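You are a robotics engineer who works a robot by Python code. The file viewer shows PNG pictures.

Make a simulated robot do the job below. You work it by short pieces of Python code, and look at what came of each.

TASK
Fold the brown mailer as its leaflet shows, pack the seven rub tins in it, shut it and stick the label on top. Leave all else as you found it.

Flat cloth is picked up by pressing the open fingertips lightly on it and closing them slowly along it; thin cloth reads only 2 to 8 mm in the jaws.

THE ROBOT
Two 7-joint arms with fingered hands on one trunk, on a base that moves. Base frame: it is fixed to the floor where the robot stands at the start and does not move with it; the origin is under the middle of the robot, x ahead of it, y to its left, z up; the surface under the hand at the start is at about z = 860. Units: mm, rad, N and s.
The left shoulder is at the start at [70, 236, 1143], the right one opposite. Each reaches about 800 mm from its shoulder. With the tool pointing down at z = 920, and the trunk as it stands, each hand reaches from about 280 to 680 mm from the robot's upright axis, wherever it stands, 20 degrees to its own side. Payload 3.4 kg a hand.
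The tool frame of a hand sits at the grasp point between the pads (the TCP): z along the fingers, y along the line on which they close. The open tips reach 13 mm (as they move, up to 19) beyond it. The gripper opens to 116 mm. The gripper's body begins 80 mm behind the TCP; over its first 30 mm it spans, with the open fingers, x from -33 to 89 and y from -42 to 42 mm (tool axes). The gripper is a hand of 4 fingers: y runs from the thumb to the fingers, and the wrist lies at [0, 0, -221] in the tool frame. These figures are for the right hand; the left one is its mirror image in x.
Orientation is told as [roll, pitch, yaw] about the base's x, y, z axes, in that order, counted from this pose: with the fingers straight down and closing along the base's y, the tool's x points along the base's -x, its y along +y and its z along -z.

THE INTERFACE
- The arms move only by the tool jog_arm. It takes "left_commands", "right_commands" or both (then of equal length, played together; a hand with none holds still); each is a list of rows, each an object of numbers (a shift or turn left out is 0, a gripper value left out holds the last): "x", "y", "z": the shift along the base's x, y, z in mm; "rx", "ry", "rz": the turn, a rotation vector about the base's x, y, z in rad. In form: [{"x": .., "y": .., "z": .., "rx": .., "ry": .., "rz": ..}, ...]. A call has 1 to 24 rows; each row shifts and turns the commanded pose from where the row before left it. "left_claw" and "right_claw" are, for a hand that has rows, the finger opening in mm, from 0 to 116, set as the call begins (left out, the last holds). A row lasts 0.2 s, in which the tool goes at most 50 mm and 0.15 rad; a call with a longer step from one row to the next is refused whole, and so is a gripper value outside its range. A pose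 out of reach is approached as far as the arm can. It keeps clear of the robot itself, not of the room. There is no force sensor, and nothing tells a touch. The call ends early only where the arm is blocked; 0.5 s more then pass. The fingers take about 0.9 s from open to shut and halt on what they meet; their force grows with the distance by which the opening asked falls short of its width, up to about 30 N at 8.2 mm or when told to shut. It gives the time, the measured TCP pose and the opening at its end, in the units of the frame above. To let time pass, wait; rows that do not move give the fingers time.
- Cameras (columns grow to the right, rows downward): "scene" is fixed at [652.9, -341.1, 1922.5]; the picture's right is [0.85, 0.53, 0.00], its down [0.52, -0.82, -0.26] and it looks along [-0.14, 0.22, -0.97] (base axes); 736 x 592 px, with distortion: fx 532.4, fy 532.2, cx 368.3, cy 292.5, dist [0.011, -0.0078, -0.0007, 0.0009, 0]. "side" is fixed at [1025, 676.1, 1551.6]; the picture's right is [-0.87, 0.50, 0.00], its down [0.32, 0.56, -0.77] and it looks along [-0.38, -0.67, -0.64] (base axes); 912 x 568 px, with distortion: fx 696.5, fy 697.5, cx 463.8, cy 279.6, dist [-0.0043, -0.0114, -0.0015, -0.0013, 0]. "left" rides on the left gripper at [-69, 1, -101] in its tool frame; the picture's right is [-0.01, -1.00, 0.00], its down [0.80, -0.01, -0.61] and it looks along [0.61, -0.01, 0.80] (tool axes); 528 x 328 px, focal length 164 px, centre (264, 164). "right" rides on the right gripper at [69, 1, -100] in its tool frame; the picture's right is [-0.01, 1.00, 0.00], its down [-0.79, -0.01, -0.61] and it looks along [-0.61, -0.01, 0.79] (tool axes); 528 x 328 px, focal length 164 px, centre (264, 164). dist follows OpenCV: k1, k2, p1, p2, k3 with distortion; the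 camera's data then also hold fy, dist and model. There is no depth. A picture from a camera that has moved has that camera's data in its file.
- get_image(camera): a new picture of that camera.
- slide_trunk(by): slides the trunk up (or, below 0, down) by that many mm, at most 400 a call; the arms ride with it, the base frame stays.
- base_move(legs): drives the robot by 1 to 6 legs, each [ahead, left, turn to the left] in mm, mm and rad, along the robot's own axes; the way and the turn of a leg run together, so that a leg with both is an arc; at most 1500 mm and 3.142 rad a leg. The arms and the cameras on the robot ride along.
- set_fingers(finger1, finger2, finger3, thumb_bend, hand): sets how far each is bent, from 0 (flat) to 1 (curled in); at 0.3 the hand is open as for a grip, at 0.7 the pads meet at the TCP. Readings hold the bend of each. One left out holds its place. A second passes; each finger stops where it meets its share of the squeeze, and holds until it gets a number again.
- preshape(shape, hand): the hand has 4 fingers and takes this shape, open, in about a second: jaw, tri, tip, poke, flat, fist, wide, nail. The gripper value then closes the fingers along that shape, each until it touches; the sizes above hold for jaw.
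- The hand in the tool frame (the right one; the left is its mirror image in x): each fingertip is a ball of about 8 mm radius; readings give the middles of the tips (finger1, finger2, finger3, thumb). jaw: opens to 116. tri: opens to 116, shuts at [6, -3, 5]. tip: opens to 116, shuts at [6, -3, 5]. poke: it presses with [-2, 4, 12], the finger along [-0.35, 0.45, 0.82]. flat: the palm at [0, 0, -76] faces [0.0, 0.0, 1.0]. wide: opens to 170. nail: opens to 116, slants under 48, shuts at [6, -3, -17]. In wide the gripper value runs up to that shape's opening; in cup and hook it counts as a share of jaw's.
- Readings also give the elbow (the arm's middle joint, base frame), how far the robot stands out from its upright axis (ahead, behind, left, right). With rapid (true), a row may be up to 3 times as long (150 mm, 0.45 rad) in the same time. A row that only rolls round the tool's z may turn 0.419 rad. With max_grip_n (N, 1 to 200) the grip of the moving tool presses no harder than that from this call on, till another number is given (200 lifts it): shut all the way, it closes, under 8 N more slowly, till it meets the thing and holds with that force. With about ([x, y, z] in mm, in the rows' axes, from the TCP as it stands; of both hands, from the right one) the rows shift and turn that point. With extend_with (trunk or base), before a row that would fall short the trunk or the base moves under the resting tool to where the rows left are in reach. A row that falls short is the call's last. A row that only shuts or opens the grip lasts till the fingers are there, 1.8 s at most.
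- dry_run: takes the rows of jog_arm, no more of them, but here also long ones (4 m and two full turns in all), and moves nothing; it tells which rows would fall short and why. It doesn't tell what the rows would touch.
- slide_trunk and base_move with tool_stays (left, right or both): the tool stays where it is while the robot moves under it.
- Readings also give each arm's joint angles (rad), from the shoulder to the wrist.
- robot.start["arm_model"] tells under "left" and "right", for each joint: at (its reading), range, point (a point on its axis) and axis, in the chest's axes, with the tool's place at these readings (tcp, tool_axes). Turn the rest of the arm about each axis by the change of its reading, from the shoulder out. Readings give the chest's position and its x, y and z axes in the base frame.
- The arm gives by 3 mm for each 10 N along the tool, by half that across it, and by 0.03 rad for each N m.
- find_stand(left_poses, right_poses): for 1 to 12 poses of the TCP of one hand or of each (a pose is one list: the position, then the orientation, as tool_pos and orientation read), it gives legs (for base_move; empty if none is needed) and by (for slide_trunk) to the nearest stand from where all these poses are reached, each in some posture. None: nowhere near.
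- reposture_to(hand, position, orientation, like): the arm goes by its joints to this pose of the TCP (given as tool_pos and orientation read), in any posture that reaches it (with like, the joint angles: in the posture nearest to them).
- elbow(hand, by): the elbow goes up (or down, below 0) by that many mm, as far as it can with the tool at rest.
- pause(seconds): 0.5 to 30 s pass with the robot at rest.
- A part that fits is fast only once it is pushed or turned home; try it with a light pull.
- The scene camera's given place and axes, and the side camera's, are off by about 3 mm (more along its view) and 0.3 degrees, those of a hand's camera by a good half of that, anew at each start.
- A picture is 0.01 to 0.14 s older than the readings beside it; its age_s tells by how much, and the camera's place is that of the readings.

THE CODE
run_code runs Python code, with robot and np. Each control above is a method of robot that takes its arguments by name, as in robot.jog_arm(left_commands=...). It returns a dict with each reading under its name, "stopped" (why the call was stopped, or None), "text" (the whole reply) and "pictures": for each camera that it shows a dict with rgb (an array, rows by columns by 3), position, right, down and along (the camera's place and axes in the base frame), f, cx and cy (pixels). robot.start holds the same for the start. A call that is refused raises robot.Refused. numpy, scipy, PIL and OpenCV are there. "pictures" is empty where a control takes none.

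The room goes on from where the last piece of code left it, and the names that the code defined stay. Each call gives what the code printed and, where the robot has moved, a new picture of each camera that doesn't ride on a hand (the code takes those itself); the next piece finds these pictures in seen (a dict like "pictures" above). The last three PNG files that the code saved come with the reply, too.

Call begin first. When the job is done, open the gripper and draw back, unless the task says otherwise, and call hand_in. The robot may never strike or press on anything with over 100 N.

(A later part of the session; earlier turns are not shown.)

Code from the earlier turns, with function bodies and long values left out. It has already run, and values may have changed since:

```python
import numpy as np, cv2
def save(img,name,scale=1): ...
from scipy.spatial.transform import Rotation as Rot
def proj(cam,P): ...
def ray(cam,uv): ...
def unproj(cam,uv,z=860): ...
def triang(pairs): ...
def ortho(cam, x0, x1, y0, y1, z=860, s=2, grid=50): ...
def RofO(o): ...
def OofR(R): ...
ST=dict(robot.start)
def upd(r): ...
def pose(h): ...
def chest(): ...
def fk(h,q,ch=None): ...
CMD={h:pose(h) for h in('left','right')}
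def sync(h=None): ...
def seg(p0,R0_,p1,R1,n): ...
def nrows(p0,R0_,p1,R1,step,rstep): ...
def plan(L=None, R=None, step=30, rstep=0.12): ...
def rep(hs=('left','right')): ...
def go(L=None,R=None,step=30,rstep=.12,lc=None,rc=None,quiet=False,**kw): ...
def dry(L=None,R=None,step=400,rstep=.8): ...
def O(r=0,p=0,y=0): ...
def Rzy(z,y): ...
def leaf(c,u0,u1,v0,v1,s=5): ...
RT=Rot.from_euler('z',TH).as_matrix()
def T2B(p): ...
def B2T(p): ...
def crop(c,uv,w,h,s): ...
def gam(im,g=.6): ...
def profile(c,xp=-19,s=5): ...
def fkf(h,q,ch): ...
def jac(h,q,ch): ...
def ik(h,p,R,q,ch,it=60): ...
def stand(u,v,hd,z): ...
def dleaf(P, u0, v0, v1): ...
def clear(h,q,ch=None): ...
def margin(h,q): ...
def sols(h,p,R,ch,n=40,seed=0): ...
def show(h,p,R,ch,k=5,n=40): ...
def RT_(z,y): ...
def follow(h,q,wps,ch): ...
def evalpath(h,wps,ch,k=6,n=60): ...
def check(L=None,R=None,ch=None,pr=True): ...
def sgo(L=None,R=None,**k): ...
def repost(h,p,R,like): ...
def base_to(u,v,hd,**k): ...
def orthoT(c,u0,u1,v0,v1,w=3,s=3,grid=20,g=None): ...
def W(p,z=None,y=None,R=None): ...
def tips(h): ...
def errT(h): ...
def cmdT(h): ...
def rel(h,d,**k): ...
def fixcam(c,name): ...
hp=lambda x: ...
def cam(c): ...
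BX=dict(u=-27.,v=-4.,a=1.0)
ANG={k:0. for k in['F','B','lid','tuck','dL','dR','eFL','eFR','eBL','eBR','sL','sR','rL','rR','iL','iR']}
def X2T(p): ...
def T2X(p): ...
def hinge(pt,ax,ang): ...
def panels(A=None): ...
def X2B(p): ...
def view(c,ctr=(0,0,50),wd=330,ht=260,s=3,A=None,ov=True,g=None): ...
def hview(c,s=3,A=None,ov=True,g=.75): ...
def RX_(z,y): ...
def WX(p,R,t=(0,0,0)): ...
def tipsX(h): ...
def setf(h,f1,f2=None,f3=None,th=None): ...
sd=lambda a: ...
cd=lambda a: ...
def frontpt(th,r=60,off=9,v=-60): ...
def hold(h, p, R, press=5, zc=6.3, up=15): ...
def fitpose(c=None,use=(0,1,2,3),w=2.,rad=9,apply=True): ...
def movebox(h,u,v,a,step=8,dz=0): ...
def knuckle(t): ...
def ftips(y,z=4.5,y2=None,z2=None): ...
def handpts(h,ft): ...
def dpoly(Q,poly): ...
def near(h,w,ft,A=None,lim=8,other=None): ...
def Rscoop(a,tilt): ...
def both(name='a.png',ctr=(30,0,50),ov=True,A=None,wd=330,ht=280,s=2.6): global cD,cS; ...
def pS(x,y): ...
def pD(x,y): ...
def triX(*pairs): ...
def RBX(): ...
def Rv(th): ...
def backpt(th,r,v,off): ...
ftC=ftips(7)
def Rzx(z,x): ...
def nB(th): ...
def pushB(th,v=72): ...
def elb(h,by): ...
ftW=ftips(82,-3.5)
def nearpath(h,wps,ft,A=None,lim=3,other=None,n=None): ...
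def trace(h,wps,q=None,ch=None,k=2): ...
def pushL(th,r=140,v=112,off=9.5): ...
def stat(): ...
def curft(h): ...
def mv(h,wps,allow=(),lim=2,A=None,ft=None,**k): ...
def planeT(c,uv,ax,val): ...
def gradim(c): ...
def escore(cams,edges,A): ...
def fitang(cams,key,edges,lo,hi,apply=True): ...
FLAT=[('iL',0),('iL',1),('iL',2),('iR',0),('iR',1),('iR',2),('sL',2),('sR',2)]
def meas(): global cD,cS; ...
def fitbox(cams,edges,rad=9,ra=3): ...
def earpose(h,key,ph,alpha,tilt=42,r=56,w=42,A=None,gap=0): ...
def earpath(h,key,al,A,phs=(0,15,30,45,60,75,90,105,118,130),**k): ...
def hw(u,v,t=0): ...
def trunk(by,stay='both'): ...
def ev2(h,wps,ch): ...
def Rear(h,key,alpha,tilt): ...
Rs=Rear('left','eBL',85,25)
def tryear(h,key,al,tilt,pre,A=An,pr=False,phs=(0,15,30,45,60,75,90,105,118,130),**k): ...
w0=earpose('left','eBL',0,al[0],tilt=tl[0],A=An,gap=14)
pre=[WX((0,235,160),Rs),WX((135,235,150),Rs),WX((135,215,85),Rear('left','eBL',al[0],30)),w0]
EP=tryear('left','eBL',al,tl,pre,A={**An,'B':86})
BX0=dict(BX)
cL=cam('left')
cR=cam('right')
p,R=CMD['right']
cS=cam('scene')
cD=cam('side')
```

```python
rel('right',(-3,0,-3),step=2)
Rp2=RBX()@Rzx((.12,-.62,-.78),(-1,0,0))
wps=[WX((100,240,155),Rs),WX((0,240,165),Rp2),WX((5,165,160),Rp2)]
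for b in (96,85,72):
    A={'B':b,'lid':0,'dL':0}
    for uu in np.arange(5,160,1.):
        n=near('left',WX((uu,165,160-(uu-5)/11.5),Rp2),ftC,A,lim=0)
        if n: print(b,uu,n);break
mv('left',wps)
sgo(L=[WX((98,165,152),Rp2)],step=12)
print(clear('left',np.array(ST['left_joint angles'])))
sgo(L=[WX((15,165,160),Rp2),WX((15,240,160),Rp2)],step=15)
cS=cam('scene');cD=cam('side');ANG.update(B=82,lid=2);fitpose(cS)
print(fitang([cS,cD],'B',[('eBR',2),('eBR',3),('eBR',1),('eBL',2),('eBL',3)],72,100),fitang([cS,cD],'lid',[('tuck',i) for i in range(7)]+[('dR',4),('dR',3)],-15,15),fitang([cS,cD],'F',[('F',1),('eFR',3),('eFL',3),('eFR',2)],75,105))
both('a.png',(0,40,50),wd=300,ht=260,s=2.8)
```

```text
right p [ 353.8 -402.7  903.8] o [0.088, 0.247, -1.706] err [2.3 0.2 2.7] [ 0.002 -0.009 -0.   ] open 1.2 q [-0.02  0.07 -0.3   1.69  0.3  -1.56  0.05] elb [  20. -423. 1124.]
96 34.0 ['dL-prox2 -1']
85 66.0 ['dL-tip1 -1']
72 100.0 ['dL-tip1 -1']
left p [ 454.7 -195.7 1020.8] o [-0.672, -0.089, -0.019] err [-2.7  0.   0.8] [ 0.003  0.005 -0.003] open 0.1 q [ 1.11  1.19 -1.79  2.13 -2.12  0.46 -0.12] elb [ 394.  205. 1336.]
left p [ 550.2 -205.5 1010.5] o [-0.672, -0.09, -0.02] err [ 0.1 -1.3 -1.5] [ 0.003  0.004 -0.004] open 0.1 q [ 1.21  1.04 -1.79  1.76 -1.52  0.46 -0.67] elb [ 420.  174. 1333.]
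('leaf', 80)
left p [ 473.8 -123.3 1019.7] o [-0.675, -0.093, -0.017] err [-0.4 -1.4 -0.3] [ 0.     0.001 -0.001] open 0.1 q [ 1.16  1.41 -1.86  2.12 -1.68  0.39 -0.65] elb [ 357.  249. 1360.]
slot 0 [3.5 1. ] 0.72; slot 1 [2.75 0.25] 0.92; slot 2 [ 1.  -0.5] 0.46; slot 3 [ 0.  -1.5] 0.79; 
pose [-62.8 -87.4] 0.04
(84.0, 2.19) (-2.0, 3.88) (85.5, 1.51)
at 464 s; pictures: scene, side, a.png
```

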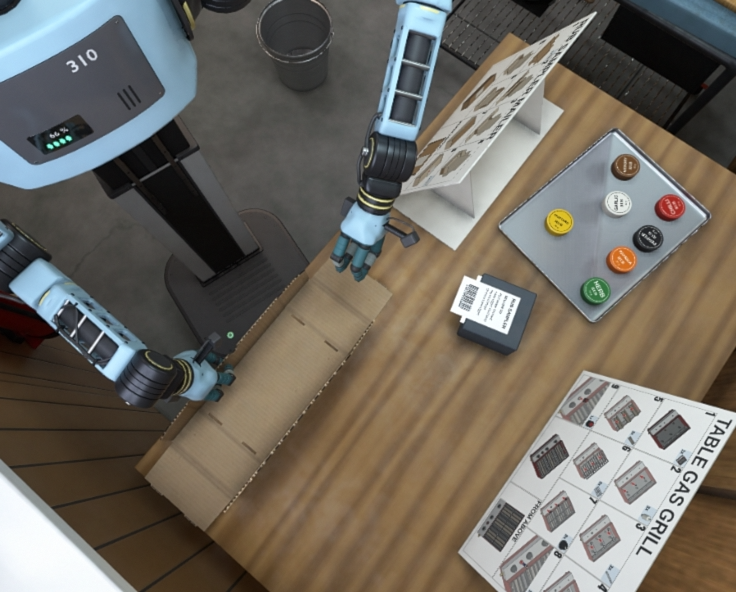

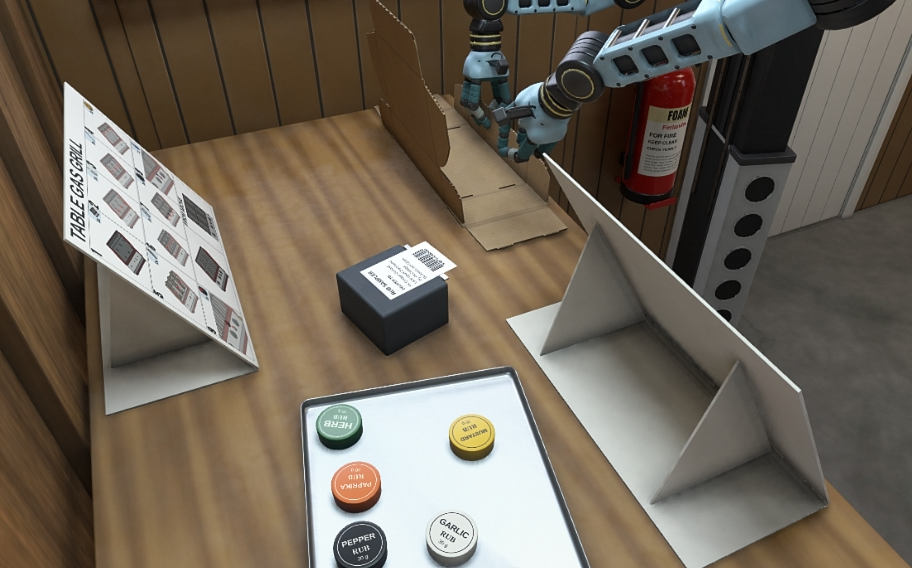

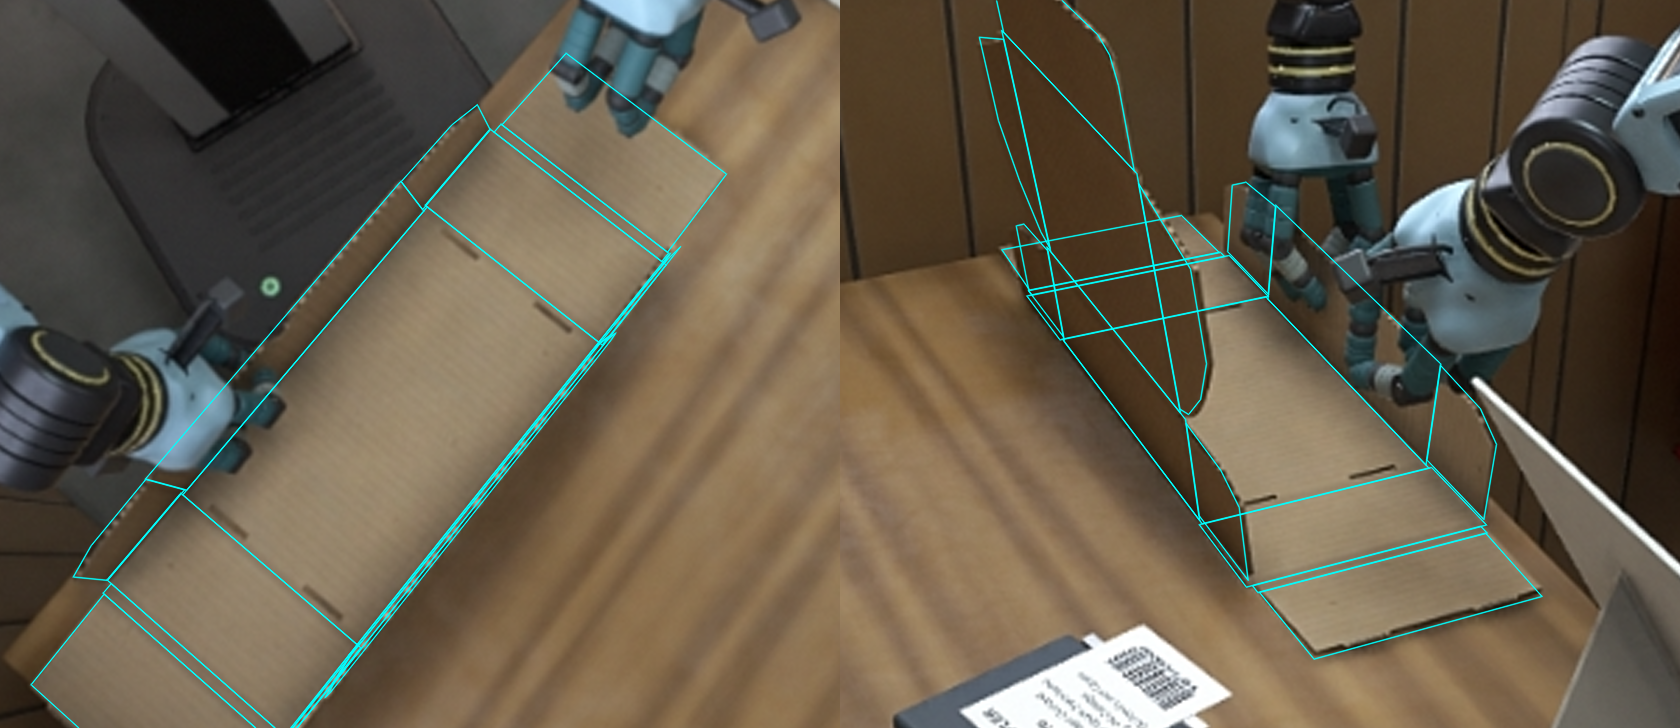

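```python
def earpose(h,key,ph,alpha,tilt=42,r=64,w=19,A=None,gap=0):
    s=1 if key[2]=='L' else -1;fb=1 if key[1]=='B' else -1
    A={**(A or {}),key:ph};poly=panels(A)['e'+key[1:]]
    hp=np.array([81*fb,127*s,w]);d=np.array([-fb*sd(ph),s*cd(ph),0]);n=np.array([fb*cd(ph),s*sd(ph),0])
    Rx=RBX().T@Rear(h,key,alpha,tilt)
    rows=[Rx@np.array([k*19,0,4.5]) for k in(1,-1)]
    anchor=min(rows,key=lambda q:q[0]*fb)   # the row toward the box middle
    P,rad,nm=handpts(h,ftC);m=np.array([k[:3] in('tip','dis','pro') for k in nm]);P=P[m]@Rx.T;rad=rad[m]
    c=hp+d*r-anchor
    for off in np.arange(40,-10,-.5):
        if (dpoly(c+n*off+P,poly)-rad-1.5).min()<=0:break
    return (X2B(c+n*(off+gap)),RBX()@Rx)
An={'B':87,'lid':-1,'F':86,'dL':3}
phs=(0,15,30,45,60,75,90,105,118,130)
for al,tl in [((68,100,138),(30,36,18)),((68,105,140),(28,34,18))]:
    w0=earpose('left','eBL',0,al[0],tilt=tl[0],A=An,gap=14)
    pre=[WX((60,240,160),Rs),WX((135,235,140),Rs),WX((138,205,75),Rear('left','eBL',al[0],tl[0])),w0]
    EP=tryear('left','eBL',al,tl,pre)
    nearpath('left',pre,ftC,lim=6)
for p,w in zip(phs,EP):
    print(p,np.round(T2X(B2T(w[0]))),near('left',w,ftC,{**An,'eBL':p},lim=7,other=(CMD['right'],ftC)))
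```

```text
(68, 100, 138) (30, 36, 18) True 0.33 ('leaf', 29) minq6 0.17 [ 0.81  0.61 -1.6   1.61 -2.51  0.95  0.85] [(30, 'sL-tip0 5'), (45, 'sL-tip0 5'), (60, 'sL-tip0 4'), (75, 'sL-tip0 5')]
near left {}
(68, 105, 140) (28, 34, 18) True 0.31 ('leaf', 34) minq6 0.19 [ 0.79  0.6  -1.58  1.61 -2.53  0.97  0.88] [(30, 'sL-tip0 5'), (45, 'sL-tip0 5'), (60, 'sL-tip0 5'), (75, 'sL-tip0 5')]
near left {}
0 [122. 186.  23.] ['eBL-prox3 3', 'eBL-dist3 5']
15 [106. 193.  23.] ['eBL-prox3 3', 'eBL-dist3 5', 'sL-tip0 6']
30 [ 88. 195.  23.] ['eBL-prox3 3', 'eBL-dist3 4', 'sL-tip0 5', 'rL-tip0 6']
45 [ 70. 192.  23.] ['eBL-prox3 3', 'eBL-dist3 4', 'sL-tip0 5']
60 [ 53. 183.  23.] ['eBL-prox3 2', 'eBL-dist3 3', 'eBL-tip3 6', 'sL-tip0 5']
75 [ 41. 173.  23.] ['eBL-prox3 1', 'eBL-dist3 2', 'eBL-tip3 7', 'sL-tip0 5']
90 [ 32. 161.  23.] ['eBL-prox3 0', 'eBL-dist3 2', 'sL-tip0 5']
105 [ 27. 147.  23.] ['eBL-prox3 -1', 'eBL-dist3 1', 'sL-tip0 6']
118 [ 25. 135.  23.] ['floor-tip0 6', 'eBL-prox3 -2', 'eBL-dist3 1', 'sL-tip1 6']
130 [ 25. 123.  23.] ['floor-tip0 6', 'eBL-prox3 -3', 'eBL-dist3 1', 'sL-tip1 6']
at 464 s; pictures: none, as the robot has not moved
```

```python
def earpose2(h,key,ph,yaw,r=64,w=15,A=None,gap=0,lean=0,ft=ftW,camout=True):
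    # upright spread hand; its inner tip pushes the ear. yaw = ear angle that the hand is squared to
    s=1 if key[2]=='L' else -1;fb=1 if key[1]=='B' else -1
    A={**(A or {}),key:ph};poly=panels(A)['e'+key[1:]]
    D=lambda p:np.array([-fb*sd(p),s*cd(p),0]);N=lambda p:np.array([fb*cd(p),s*sd(p),0])
    hp=np.array([81*fb,127*s,w]);d=D(ph);n=N(ph)
    x=D(yaw)*(1 if h=='right' else -1)*(1 if camout else -1)
    Rx=Rzx(np.array([0,0,-cd(lean)])-N(yaw)*sd(lean),x)
    T=np.array(ft)@Rx.T;anchor=T[np.argmin(T@N(yaw)+T@D(yaw))]
    c=hp+d*r
    for off in np.arange(40,-10,-.25):
        if dpoly((c+n*off)[None],poly)[0]-9<=0:break
    return (X2B(c+n*(off+gap)-anchor),RBX()@Rx)
def tryear2(h,key,yaws,pre,A,phs=(0,15,30,45,60,75,90,105,118,130),pr=True,ft=ftW,ch=None,q=None,**k):
    EP=[earpose2(h,key,p,np.interp(p,[0,130],yaws),A=A,ft=ft,**k) for p in phs]
    o='left' if h=='right' else 'right'
    if pr:
        for p,w in zip(phs,EP): print(p,np.round(T2X(B2T(w[0]))),near(h,w,ft,{**A,key:p},lim=7,other=(CMD[o],curft(o))))
    ch=ch or chest();res=follow(h,np.array(ST[h+'_joint angles']) if q is None else q,pre+EP,ch)
    print(yaws,all(x[1] for x in res),round(min(margin(h,x[0]) for x in res),2),min((clear(h,x[0],ch) for x in res),key=lambda t:t[1]),'minq6 %.2f'%min(abs(x[0][5]) for x in res),np.round(res[-1][0],2))
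    return EP
yaws=(20,95)
w0=earpose2('left','eBL',0,yaws[0],A=An,gap=14)
up=(w0[0]+[0,0,135],w0[1])
pre=[WX((80,265,160),Rear('left','eBL',120,10)),up,w0]
EP=tryear2('left','eBL',yaws,pre,An)
nearpath('left',pre[:2],ftC,lim=8)
c=CMD['left'];CMD['left']=up;nearpath('left',pre[2:],ftW,lim=8);CMD['left']=c
```

```text
0 [161. 237.  11.] ['eBL-tip0 -0', 'eBL-dist0 4', 'sL-tip0 6', 'iL-tip1 4', 'DISP-tip2 9']
15 [136. 247.  11.] ['eBL-tip0 -0', 'eBL-dist0 4', 'sL-tip0 4', 'iL-tip1 4', 'DISP-tip2 19']
30 [111. 252.  11.] ['eBL-tip0 -0', 'eBL-dist0 4', 'sL-tip0 4', 'rL-tip1 5', 'iL-tip1 4']
45 [ 86. 251.  11.] ['eBL-tip0 -0', 'eBL-dist0 4', 'sL-tip0 4', 'rL-tip1 4', 'iL-tip1 7']
60 [ 62. 245.  11.] ['eBL-tip0 -0', 'eBL-dist0 4', 'sL-tip0 4']
75 [ 41. 234.  11.] ['eBL-tip0 -0', 'eBL-dist0 4', 'sL-tip0 4']
90 [ 24. 220.  11.] ['floor-tip0 5', 'eBL-tip0 -0', 'eBL-dist0 4', 'sL-tip0 4', 'iL-tip3 6']
105 [ 12. 203.  11.] ['floor-tip0 4', 'eBL-tip0 -0', 'eBL-dist0 4', 'sL-tip1 6', 'iL-tip3 4']
118 [  4. 187.  11.] ['floor-tip0 4', 'eBL-tip0 -0', 'eBL-dist0 4', 'iL-tip3 4']
130 [  0. 172.  11.] ['floor-tip0 4', 'eBL-tip0 -0', 'eBL-dist0 4', 'iL-tip3 4']
(20, 95) True 0.05 ('disp', 17) minq6 0.47 [ 0.66  0.58 -1.35  1.53 -2.32  1.26  2.95]
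near left {}
near left {(0, 'dL-tip'): 2.0, (0, 'dL-dist'): 3.0, (0, 'DISP-tip'): 13.0, (0, 'table-tip'): 7.0}
at 464 s; pictures: none, as the robot has not moved
```

```python
yaws=(-2,80)
w0=earpose2('left','eBL',0,yaws[0],A=An,gap=26)
up=(w0[0]+[0,0,125],w0[1])
pre=[WX((60,262,160),Rear('left','eBL',110,10)),WX((150,262,150),Rear('left','eBL',150,3)),up,w0]
EP=tryear2('left','eBL',yaws,pre,An)
nearpath('left',pre[:3],ftC,lim=8)
c=CMD['left'];CMD['left']=up;nearpath('left',pre[3:],ftW,lim=8);CMD['left']=c
```

```text
0 [173. 207.  11.] ['eBL-tip0 -0', 'eBL-dist0 4', 'sL-tip0 6']
15 [152. 221.  11.] ['eBL-tip0 -0', 'eBL-dist0 4', 'sL-tip0 4', 'iL-tip1 4']
30 [130. 229.  11.] ['eBL-tip0 -0', 'eBL-dist0 4', 'sL-tip0 4', 'iL-tip1 4']
45 [107. 232.  11.] ['dL-wrist 1', 'eBL-tip0 -0', 'eBL-dist0 4', 'sL-tip0 4', 'rL-tip1 4', 'iL-tip1 5']
60 [ 86. 230.  11.] ['dL-wrist -3', 'eBL-tip0 -0', 'eBL-dist0 4', 'sL-tip0 4', 'rL-tip1 6']
75 [ 66. 224.  11.] ['dL-wrist -2', 'dL-neck 6', 'eBL-tip0 -0', 'eBL-dist0 4', 'sL-tip0 4']
90 [ 49. 214.  11.] ['floor-tip0 5', 'dL-wrist 2', 'eBL-tip0 -0', 'eBL-dist0 3', 'sL-tip0 4', 'iL-tip2 6']
105 [ 35. 201.  11.] ['floor-tip0 4', 'eBL-tip0 -0', 'eBL-dist0 3', 'sL-tip1 4', 'iL-tip2 4']
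118 [ 27. 188.  11.] ['floor-tip0 4', 'eBL-tip0 -0', 'eBL-dist0 3', 'iL-tip3 4']
130 [ 22. 176.  11.] ['floor-tip0 4', 'eBL-tip0 -0', 'eBL-dist0 3', 'iL-tip3 4']
(-2, 80) False 0.21 ('disp', 23) minq6 0.49 [ 1.01  0.57 -1.78  1.46 -2.05  1.04  2.77]
near left {}
near left {(0, 'table-tip'): 7.0}
at 464 s; pictures: none, as the robot has not moved
```

```python
def earpose2(h,key,ph,yaw,r=64,w=15,A=None,gap=0,lean=0,tilt=0,ft=ftW,camout=True):
    s=1 if key[2]=='L' else -1;fb=1 if key[1]=='B' else -1
    A={**(A or {}),key:ph};poly=panels(A)['e'+key[1:]]
    D=lambda p:np.array([-fb*sd(p),s*cd(p),0]);N=lambda p:np.array([fb*cd(p),s*sd(p),0])
    hp=np.array([81*fb,127*s,w]);d=D(ph);n=N(ph)
    x=D(yaw)*(1 if h=='right' else -1)*(1 if camout else -1)
    Rx=Rzx(np.array([0,0,-1.])-N(yaw)*sd(lean)-D(yaw)*sd(tilt),x)
    T=np.array(ft)@Rx.T;anchor=T[np.argmin(T@N(yaw)+T@D(yaw))]
    c=hp+d*r
    for off in np.arange(40,-10,-.25):
        if dpoly((c+n*off)[None],poly)[0]-9<=0:break
    return (X2B(c+n*(off+gap)-anchor),RBX()@Rx)
def tryear2(h,key,yaws,pre,A,phs=(0,15,30,45,60,75,90,105,118,130),pr=True,ft=ftW,ch=None,q=None,**k):
    EP=[earpose2(h,key,p,np.interp(p,[0,60,130],yaws),A=A,ft=ft,**k) for p in phs]
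    o='left' if h=='right' else 'right'
    if pr:
        for p,w in zip(phs,EP): print(p,np.round(T2X(B2T(w[0]))),near(h,w,ft,{**A,key:p},lim=7,other=(CMD[o],curft(o))))
    ch=ch or chest();res=follow(h,np.array(ST[h+'_joint angles']) if q is None else q,pre+EP,ch)
    print(yaws,all(x[1] for x in res),round(min(margin(h,x[0]) for x in res),2),min((clear(h,x[0],ch) for x in res),key=lambda t:t[1]),'minq6 %.2f'%min(abs(x[0][5]) for x in res),np.round(res[-1][0],2))
    return EP
yaws=(0,50,78);kw=dict(w=18,tilt=5,lean=-2)
w0=earpose2('left','eBL',0,yaws[0],A=An,gap=16,**kw)
up=(w0[0]+[0,0,120],w0[1])
pre=[WX((60,262,160),Rear('left','eBL',110,10)),WX((150,262,150),Rear('left','eBL',150,3)),up,w0]
EP=tryear2('left','eBL',yaws,pre,An,**kw)
for z in (1370,1345):
    tryear2('left','eBL',yaws,pre,An,pr=False,ch=stand(-481,69,-17.3,z),**kw);print(ev2('right',[CMD['right']],stand(-481,69,-17.3,z)))
nearpath('left',pre[:3],ftC,lim=8)
c=CMD['left'];CMD['left']=up;nearpath('left',pre[3:],ftW,lim=8);CMD['left']=c
```

```text
0 [173. 210.  16.] ['eBL-tip0 -0', 'eBL-dist0 4']
15 [150. 227.  16.] ['eBL-tip0 -0', 'eBL-dist0 4', 'iL-tip1 4']
30 [124. 239.  16.] ['eBL-tip0 -0', 'eBL-dist0 4', 'rL-tip1 7', 'iL-tip1 4']
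45 [ 96. 244.  16.] ['eBL-tip0 -0', 'eBL-dist0 4', 'sL-tip1 5', 'rL-tip1 4', 'iL-tip1 5']
60 [ 69. 242.  16.] ['eBL-tip0 -0', 'eBL-dist0 4', 'sL-tip1 4']
75 [ 52. 231.  16.] ['eBL-tip0 -0', 'eBL-dist0 4', 'sL-tip1 4']
90 [ 39. 217.  16.] ['eBL-tip0 -0', 'eBL-dist0 4', 'sL-tip1 4']
105 [ 30. 202.  16.] ['floor-tip1 4', 'eBL-tip0 -0', 'eBL-dist0 4', 'sL-tip1 4']
118 [ 26. 188.  16.] ['floor-tip1 4', 'eBL-tip0 -0', 'eBL-dist0 4']
130 [ 26. 176.  16.] ['floor-tip1 4', 'eBL-tip0 -0', 'eBL-dist0 3']
(0, 50, 78) True 0.18 ('disp', 17) minq6 0.49 [ 0.94  0.59 -1.71  1.53 -2.23  1.1   2.82]
(0, 50, 78) True 0.16 ('disp', 17) minq6 0.50 [ 0.98  0.63 -1.71  1.62 -2.21  1.15  2.84]
(True, 0.37, ('tab', 70), array([-0.02,  0.07, -0.29,  1.77,  0.3 , -1.63,  0.07]))
(0, 50, 78) True 0.14 ('disp', 17) minq6 0.51 [ 1.03  0.67 -1.7   1.7  -2.18  1.2   2.86]
(True, 0.29, ('tab', 70), array([-0.02,  0.07, -0.29,  1.84,  0.31, -1.71,  0.09]))
near left {}
near left {(0, 'table-tip'): 7.0}
at 464 s; pictures: none, as the robot has not moved
```

```python
mv('left',pre[:3])
print(setf('left',.12))
mv('left',pre[3:],step=20)
print(np.round(tipsX('left'),1))
e=errT('left');print(e)
sgo(L=EP[:5],step=8);print(np.round(tipsX('left'),1))
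both('a.png',(40,110,50),A={'eBL':60,'B':87},wd=240,ht=200,s=3.5)
```

```text
left p [ 648.2 -172.1  994.4] o [-0.03, 0.087, 1.468] err [-0.5 -1.4 -1.3] [0.    0.005 0.004] open 0.1 q [ 1.29  0.64 -1.7   1.17 -1.63  1.13  0.86] elb [ 455.   66. 1324.]
[[-19.1  80.5  -3. ]
 [ 19.2  79.4  -1.5]
 [ 19.  -79.6  -3.5]
 [-18.8 -82.8  -4.1]]
left p [ 646.3 -171.8  874.2] o [-0.034, 0.09, 1.463] err [-2.4 -1.1 -1.5] [-0.003  0.001 -0.001] open 149.2 q [ 1.05  0.36 -1.68  0.64 -1.59  0.93  0.61] elb [ 433.   -0. 1258.]
[[104.9 227.6  13.1]
 [104.1 189.8  17.4]
 [268.  189.2  22.7]
 [269.3 227.3  19.4]]
[-2.23689853 -1.30602448 -1.52763501]
left p [ 531.2 -127.6  876.5] o [-0.03, 0.092, 2.333] err [-1.3 -1.4  0.8] [-0.007  0.    -0.004] open 149.2 q [ 1.04  0.76 -1.82  1.51 -2.09  0.9   2.16] elb [ 429.  112. 1279.]
[[1.000e-01 1.904e+02 1.570e+01]
 [2.550e+01 1.630e+02 2.190e+01]
 [1.347e+02 2.902e+02 2.470e+01]
 [1.064e+02 3.158e+02 2.130e+01]]
at 476 s; pictures: scene, side, a.png
```

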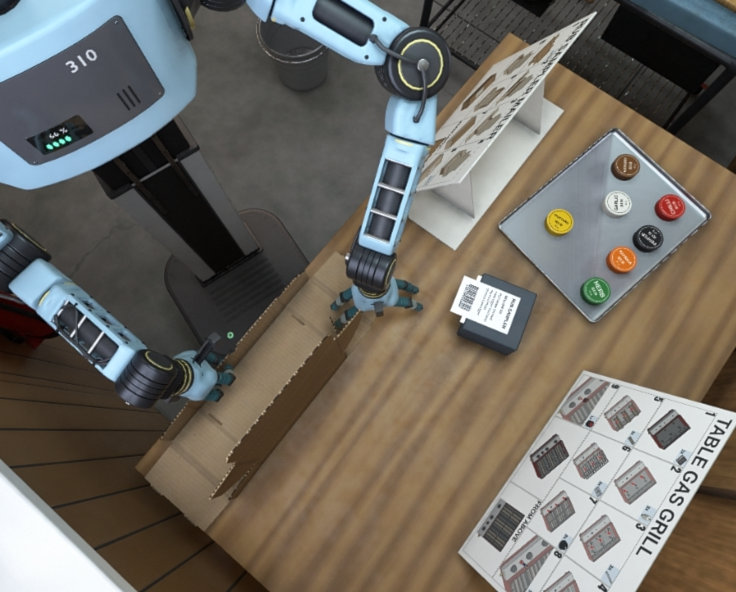

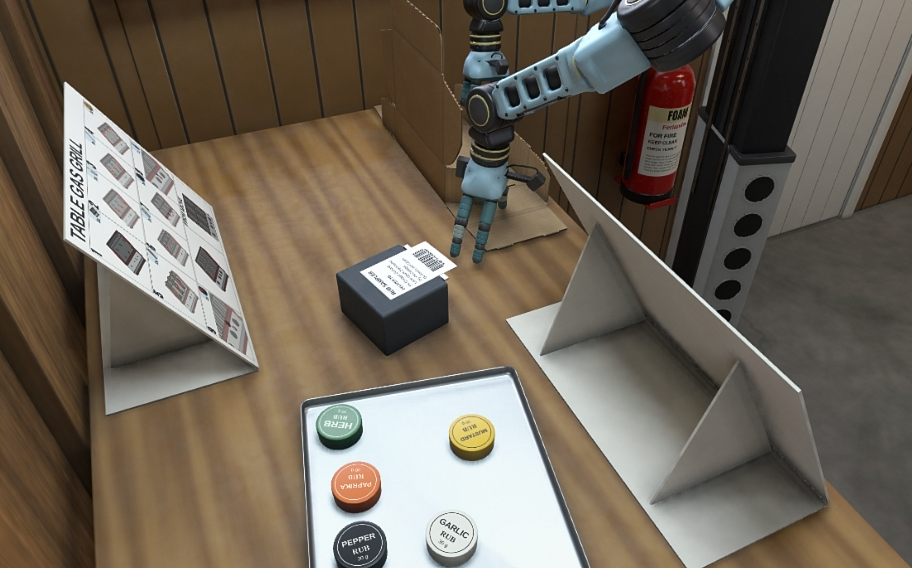

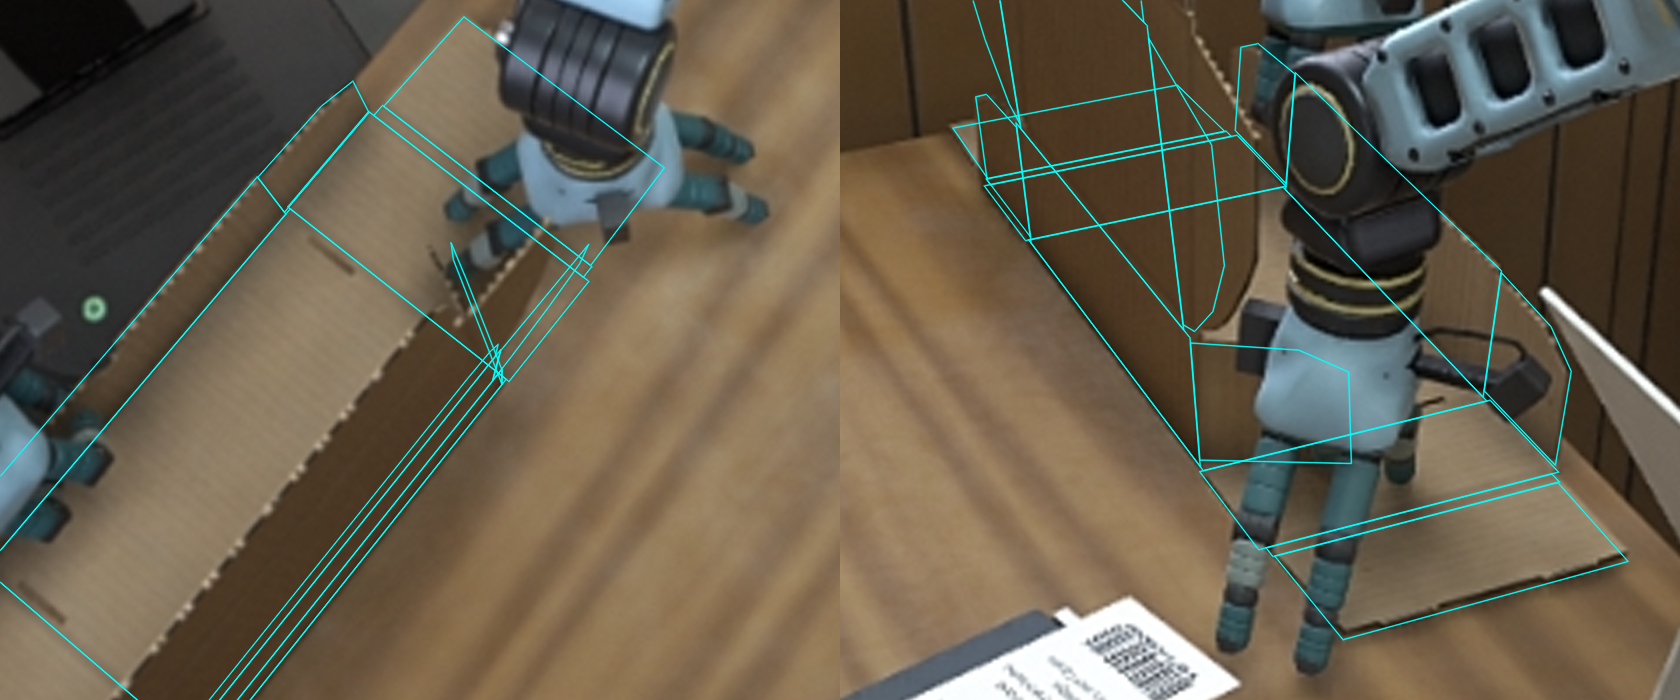

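```python
sgo(L=EP[5:],step=8);print(np.round(tipsX('left'),1))
both('b.png',(40,110,50),A={'eBL':130,'B':90},wd=240,ht=200,s=3.5)
wb=earpose2('left','eBL',75,62,A=An,gap=10,**kw)
sgo(L=EP[8:5:-1]+[wb],step=10)
both('a.png',(40,110,50),A={'eBL':90,'B':90},wd=240,ht=200,s=3.5)
```

```text
left p [ 483.2 -187.5  875.7] o [-0.031, 0.085, 2.823] err [ 0.5 -0.7 -0. ] [-0.003  0.003 -0.003] open 149.2 q [ 0.96  0.59 -1.74  1.52 -2.22  1.08  2.83] elb [ 425.   69. 1256.]
[[ -9.9  99.9  14.9]
 [ 28.3  96.7  14.9]
 [ 61.8 251.3  23.9]
 [ 24.8 260.6  20.7]]
left p [ 508.6 -124.7  875.5] o [-0.027, 0.089, 2.55] err [-1.6 -2.1 -0.2] [-0.008  0.003  0.003] open 149.2 q [ 1.01  0.78 -1.81  1.59 -2.16  0.94  2.45] elb [ 426.  118. 1276.]
at 482 s; pictures: scene, side, b.png, a.png
```

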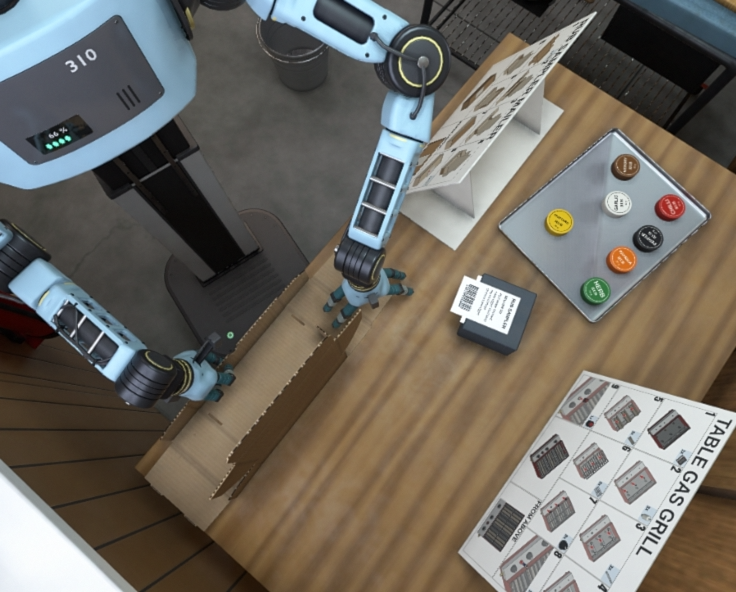

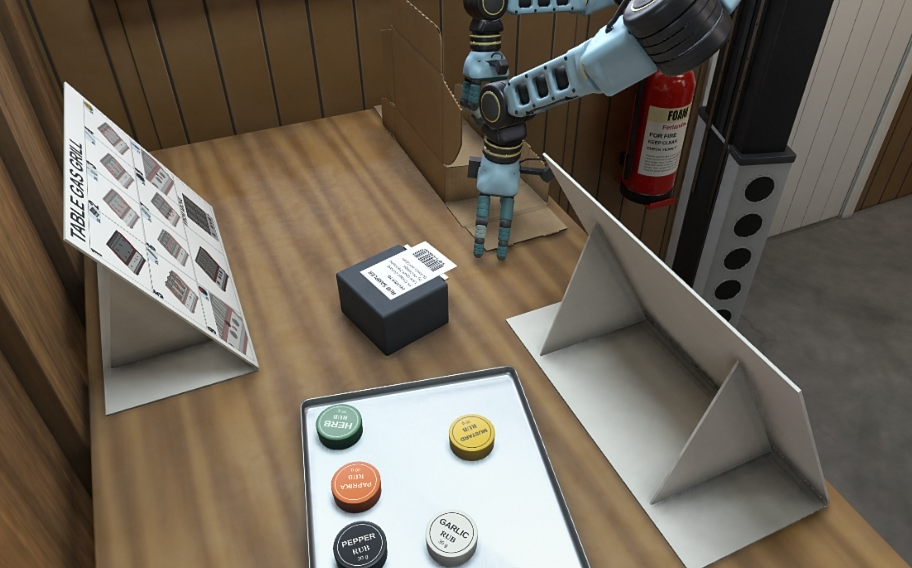

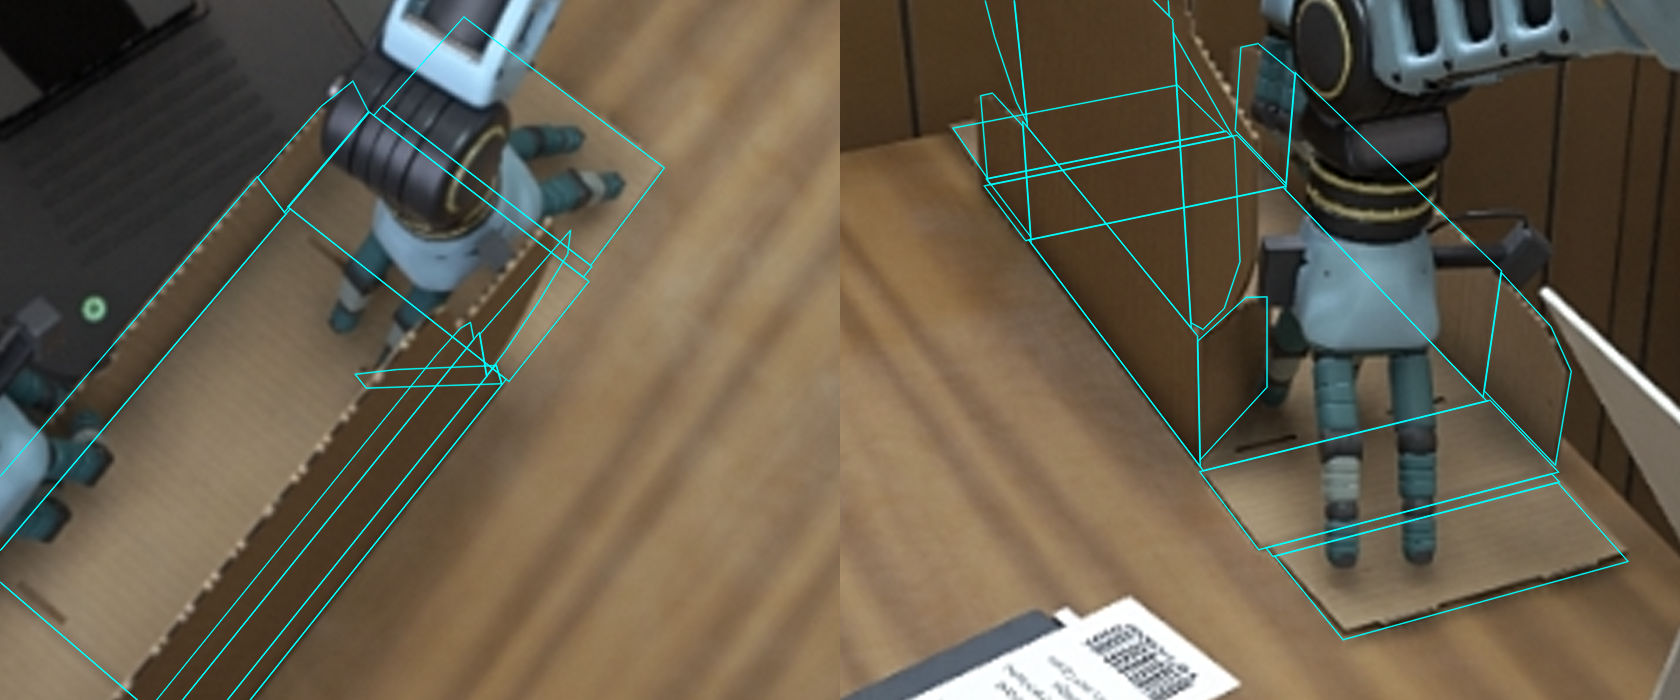

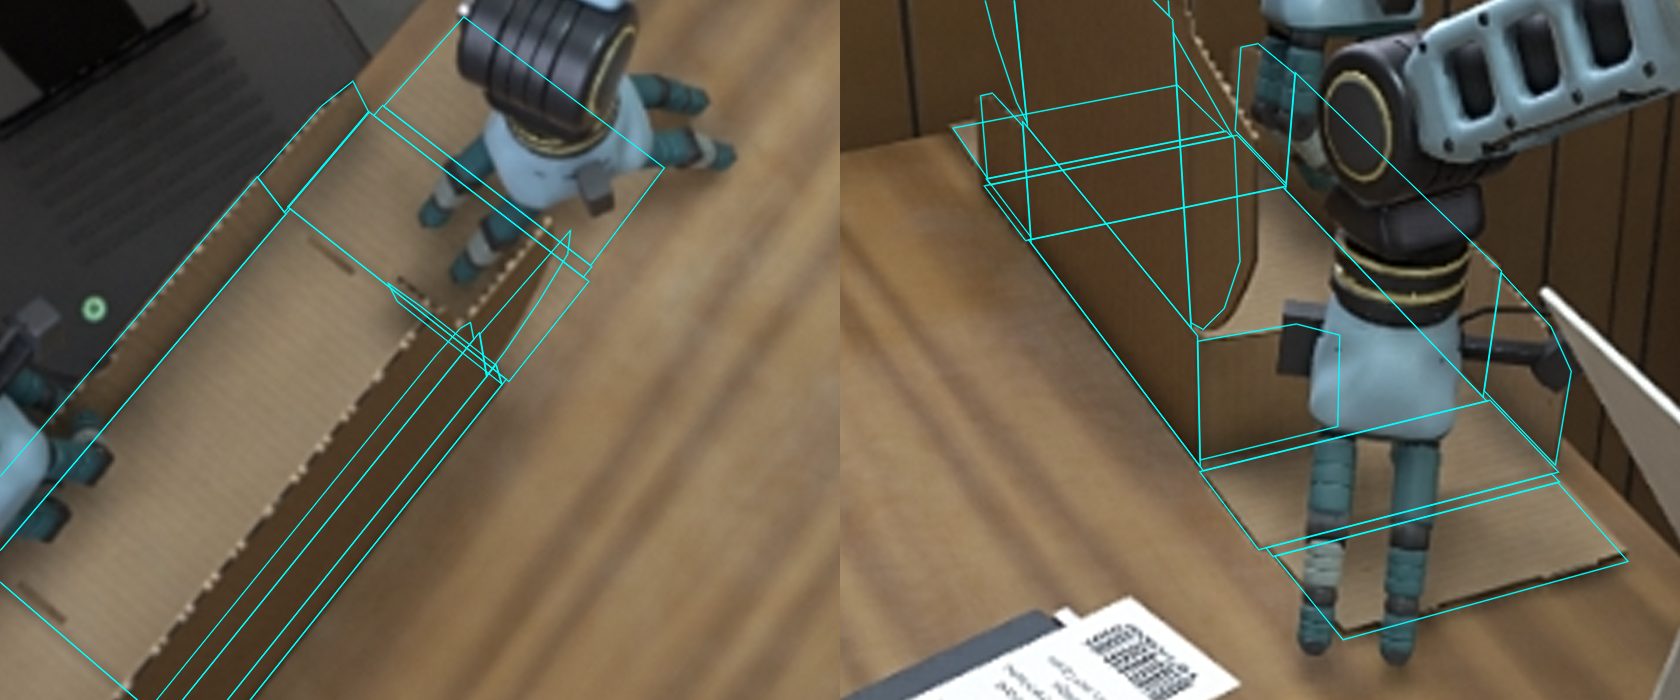

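```python
ANG.update(eBL=85,B=92,lid=1,dL=4)
print(fitang([cS,cD],'B',[('eBR',2),('eBR',3),('eBR',1)],80,100),fitang([cS,cD],'lid',[('tuck',i) for i in range(7)]+[('dR',4),('dR',3)],-15,15),fitang([cS,cD],'F',[('F',1),('eFR',3),('eFL',3),('eFR',2)],75,105))
kwF=dict(w=24,tilt=4,lean=4)
yF=(25,60,85)
w0=earpose2('left','eFL',0,yF[0],A={},gap=18,**kwF)
up=(w0[0]+[0,0,90],w0[1])
pre=[(CMD['left'][0]+RBX()@np.array([-15,15,100]),CMD['left'][1]),up,w0]
EF=tryear2('left','eFL',yF,pre,{},**kwF)
nearpath('left',pre,ftW,lim=8,other=(CMD['right'],ftC))
rows,_=plan(pre+EF,None,200,1.)
r=robot.dry_run(left_commands=rows['left']);print(r['text'][:700])
```

```text
(80.0, 1.51) (14.5, 2.66) (85.0, 1.55)
0 [-158.  242.   13.] ['eFL-tip3 -0', 'eFL-dist3 4']
15 [-132.  252.   13.] ['eFL-tip3 -0', 'eFL-dist3 4']
30 [-106.  257.   13.] ['eFL-tip3 -0', 'eFL-dist3 4']
45 [-79. 255.  13.] ['eFL-tip3 -0', 'eFL-dist3 4']
60 [-55. 247.  13.] ['eFL-tip3 -0', 'eFL-dist3 5', 'table-tip1 2']
75 [-39. 234.  13.] ['eFL-tip3 -0', 'eFL-dist3 5', 'table-tip1 2']
90 [-26. 219.  13.] ['eFL-tip3 -0', 'eFL-dist3 5', 'eBL-tip2 6', 'iL-tip0 3', 'table-tip1 2']
105 [-18. 202.  13.] ['eFL-tip3 -0', 'eFL-dist3 5', 'eBL-dist2 -9', 'eBL-tip2 -4', 'iL-tip1 -1', 'table-tip1 2']
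118 [-15. 187.  13.] ['eFL-tip3 -0', 'eFL-dist3 5', 'eBL-dist2 -8', 'eBL-prox2 -7', 'iL-tip1 -1', 'table-tip1 2']
130 [-15. 175.  13.] ['eFL-tip3 -0', 'eFL-dist3 4', 'eBL-prox2 -6', 'eBL-dist2 7', 'iL-tip1 -1', 'table-tip1 2']
(25, 60, 85) True 0.09 ('tab', 45) minq6 0.62 [ 1.37  0.45 -2.35  1.57 -1.74  0.64  0.06]
near left {}
every row is in reach
left fingertips at the last pose, as now bent (base frame): [[462.0, -104.0, 870.0], [424.0, -108.0, 869.0], [421.0, -267.0, 884.0], [459.0, -268.0, 882.0]]
at 482 s; pictures: scene, side
```

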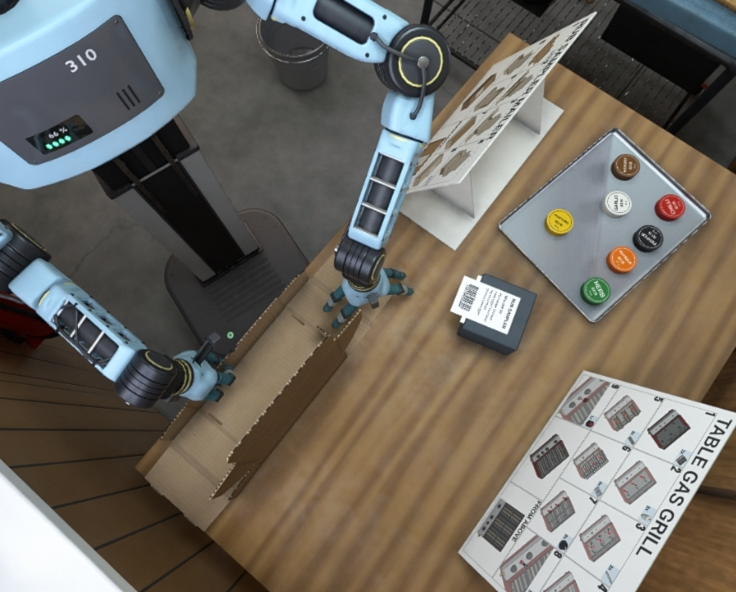

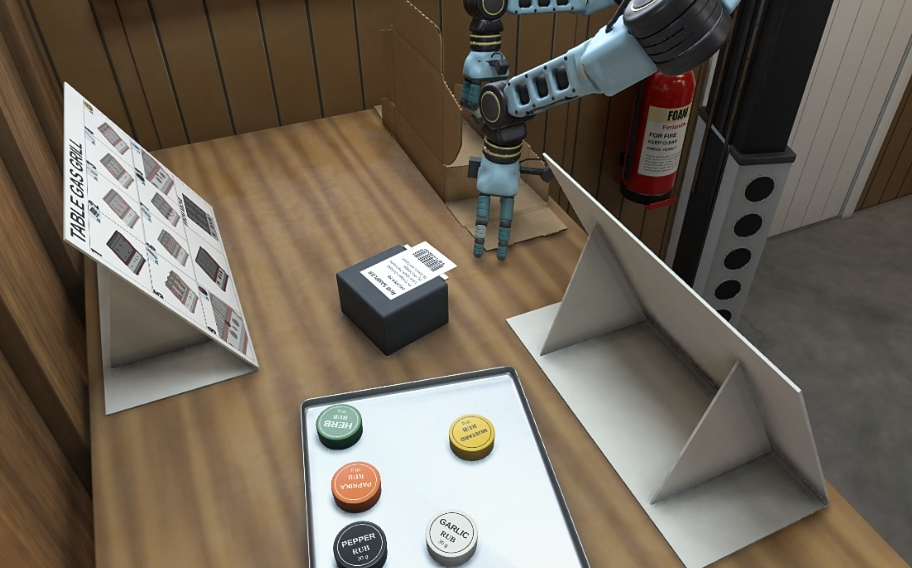

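```python
ANG.update(B=92,lid=1,F=85)
ftT=[[-19,10,4.5],[19,10,4.5],[19,-10,4.5],[-19,-82,-3.5]]
kwF=dict(w=28,tilt=3,lean=0,r=60,ft=ftT)
yF=(25,60,85)
w0=earpose2('left','eFL',0,yF[0],A={},gap=18,**kwF)
up=(w0[0]+[0,0,90],w0[1])
pre=[(CMD['left'][0]+RBX()@np.array([-15,15,100]),CMD['left'][1]),up,w0]
EF=tryear2('left','eFL',yF,pre,{},**kwF)
nearpath('left',pre,ftW,lim=8,other=(CMD['right'],ftC))
rows,_=plan(pre+EF,None,200,1.)
r=robot.dry_run(left_commands=rows['left']);print(r['text'][:300])
```

```text
0 [-175.  204.   25.] ['eFL-tip3 -0', 'eFL-dist3 3']
15 [-155.  217.   25.] ['eFL-tip3 -0', 'eFL-dist3 3']
30 [-134.  226.   25.] ['eFL-tip3 -0', 'eFL-dist3 3']
45 [-112.  229.   25.] ['eFL-tip3 -0', 'eFL-dist3 4']
60 [-92. 227.  25.] ['eFL-tip3 -0', 'eFL-dist3 4']
75 [-77. 218.  25.] ['eFL-tip3 -0', 'eFL-dist3 4']
90 [-66. 207.  25.] ['eFL-tip3 -0', 'eFL-dist3 4']
105 [-59. 194.  25.] ['eFL-tip3 -0', 'eFL-dist3 4']
118 [-56. 184.  25.] ['eFL-tip3 -0', 'eFL-dist3 4']
130 [-56. 174.  25.] ['F-prox2 7', 'eFL-tip3 -0', 'eFL-dist3 4', 'eFL-prox2 5']
(25, 60, 85) True 0.13 ('tab', 57) minq6 0.79 [ 1.35  0.46 -2.3   1.72 -1.92  0.8   0.28]
near left {}
every row is in reach
left fingertips at the last pose, as now bent (base frame): [[421.0, -101.0, 888.0], [383.0, -104.0, 887.0], [380.0, -264.0, 890.0], [418.0, -265.0, 888.0]]
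at 482 s; pictures: scene, side
```

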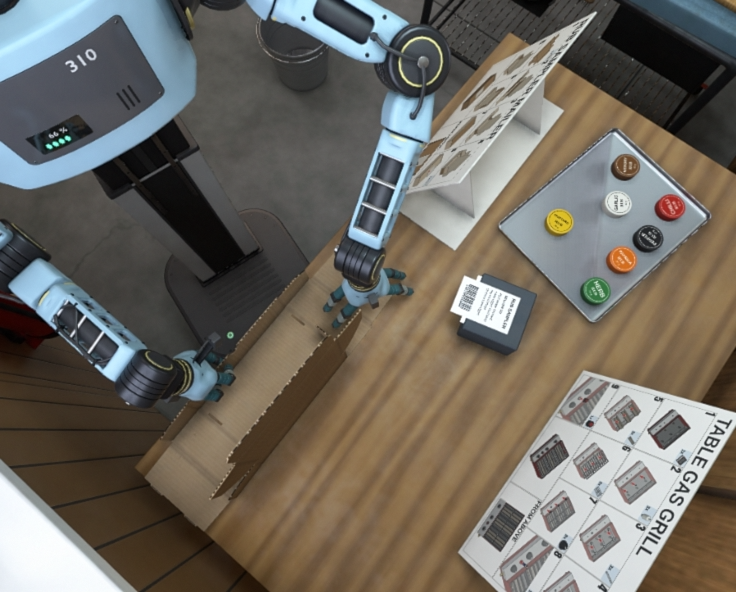

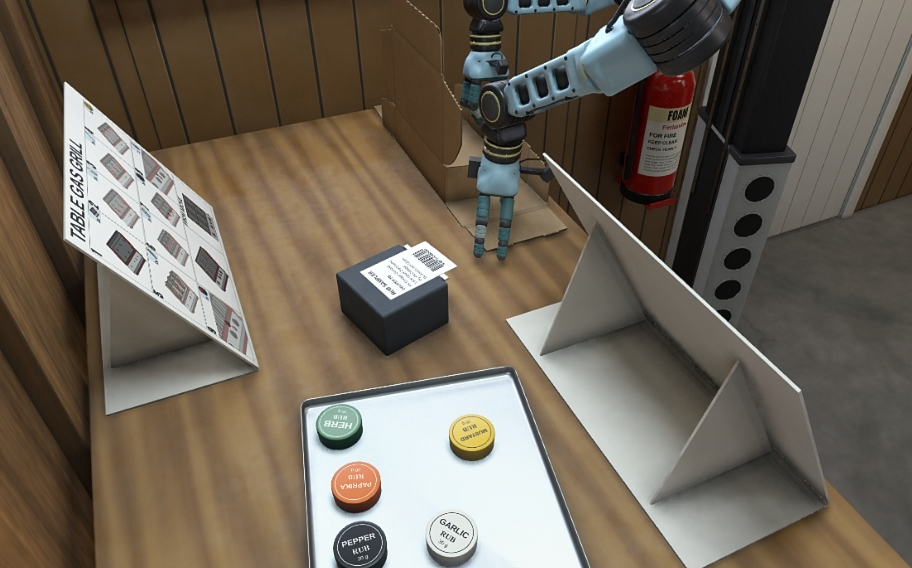

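```python
mv('left',pre[:1])
print(setf('left',.68,.68,.68,.12))
mv('left',pre[1:],step=25)
print(np.round(tipsX('left'),1))
sgo(L=EF[:5],step=8)
both('b.png',(-40,110,50),A={'eFL':60},wd=240,ht=200,s=3.5)
```

```text
left p [ 496. -108.  974.] o [-0.028, 0.088, 2.543] err [-0.9 -1.9 -1.7] [-0.006  0.003 -0.004] open 149.2 q [ 1.18  1.02 -1.78  1.97 -2.1   1.14  2.48] elb [ 421.  168. 1323.]
[[-19.6  10.9   5.2]
 [ 19.3  13.    6.7]
 [ 19.4 -10.9   5.1]
 [-18.8 -82.8  -4.1]]
left p [ 267.4 -139.2  886.7] o [-0.002, 0.053, 1.025] err [-1.2 -2.8  1.2] [-0.002 -0.001 -0.005] open 78.6 q [ 0.99  0.65 -2.16  2.09 -2.54  1.08  1.7 ] elb [ 425.   88. 1257.]
[[-195.1  222.    21.8]
 [-212.1  189.4   22.9]
 [-192.1  179.    22.7]
 [-110.6  183.2   30. ]]
left p [ 370.6 -126.3  885.3] o [-0.001, 0.056, 0.415] err [-0.9 -2.1 -0.2] [-0.002  0.003 -0.005] open 78.5 q [ 1.21  0.74 -2.2   1.94 -2.21  0.89  0.75] elb [ 441.  105. 1304.]
at 493 s; pictures: scene, side, b.png
```

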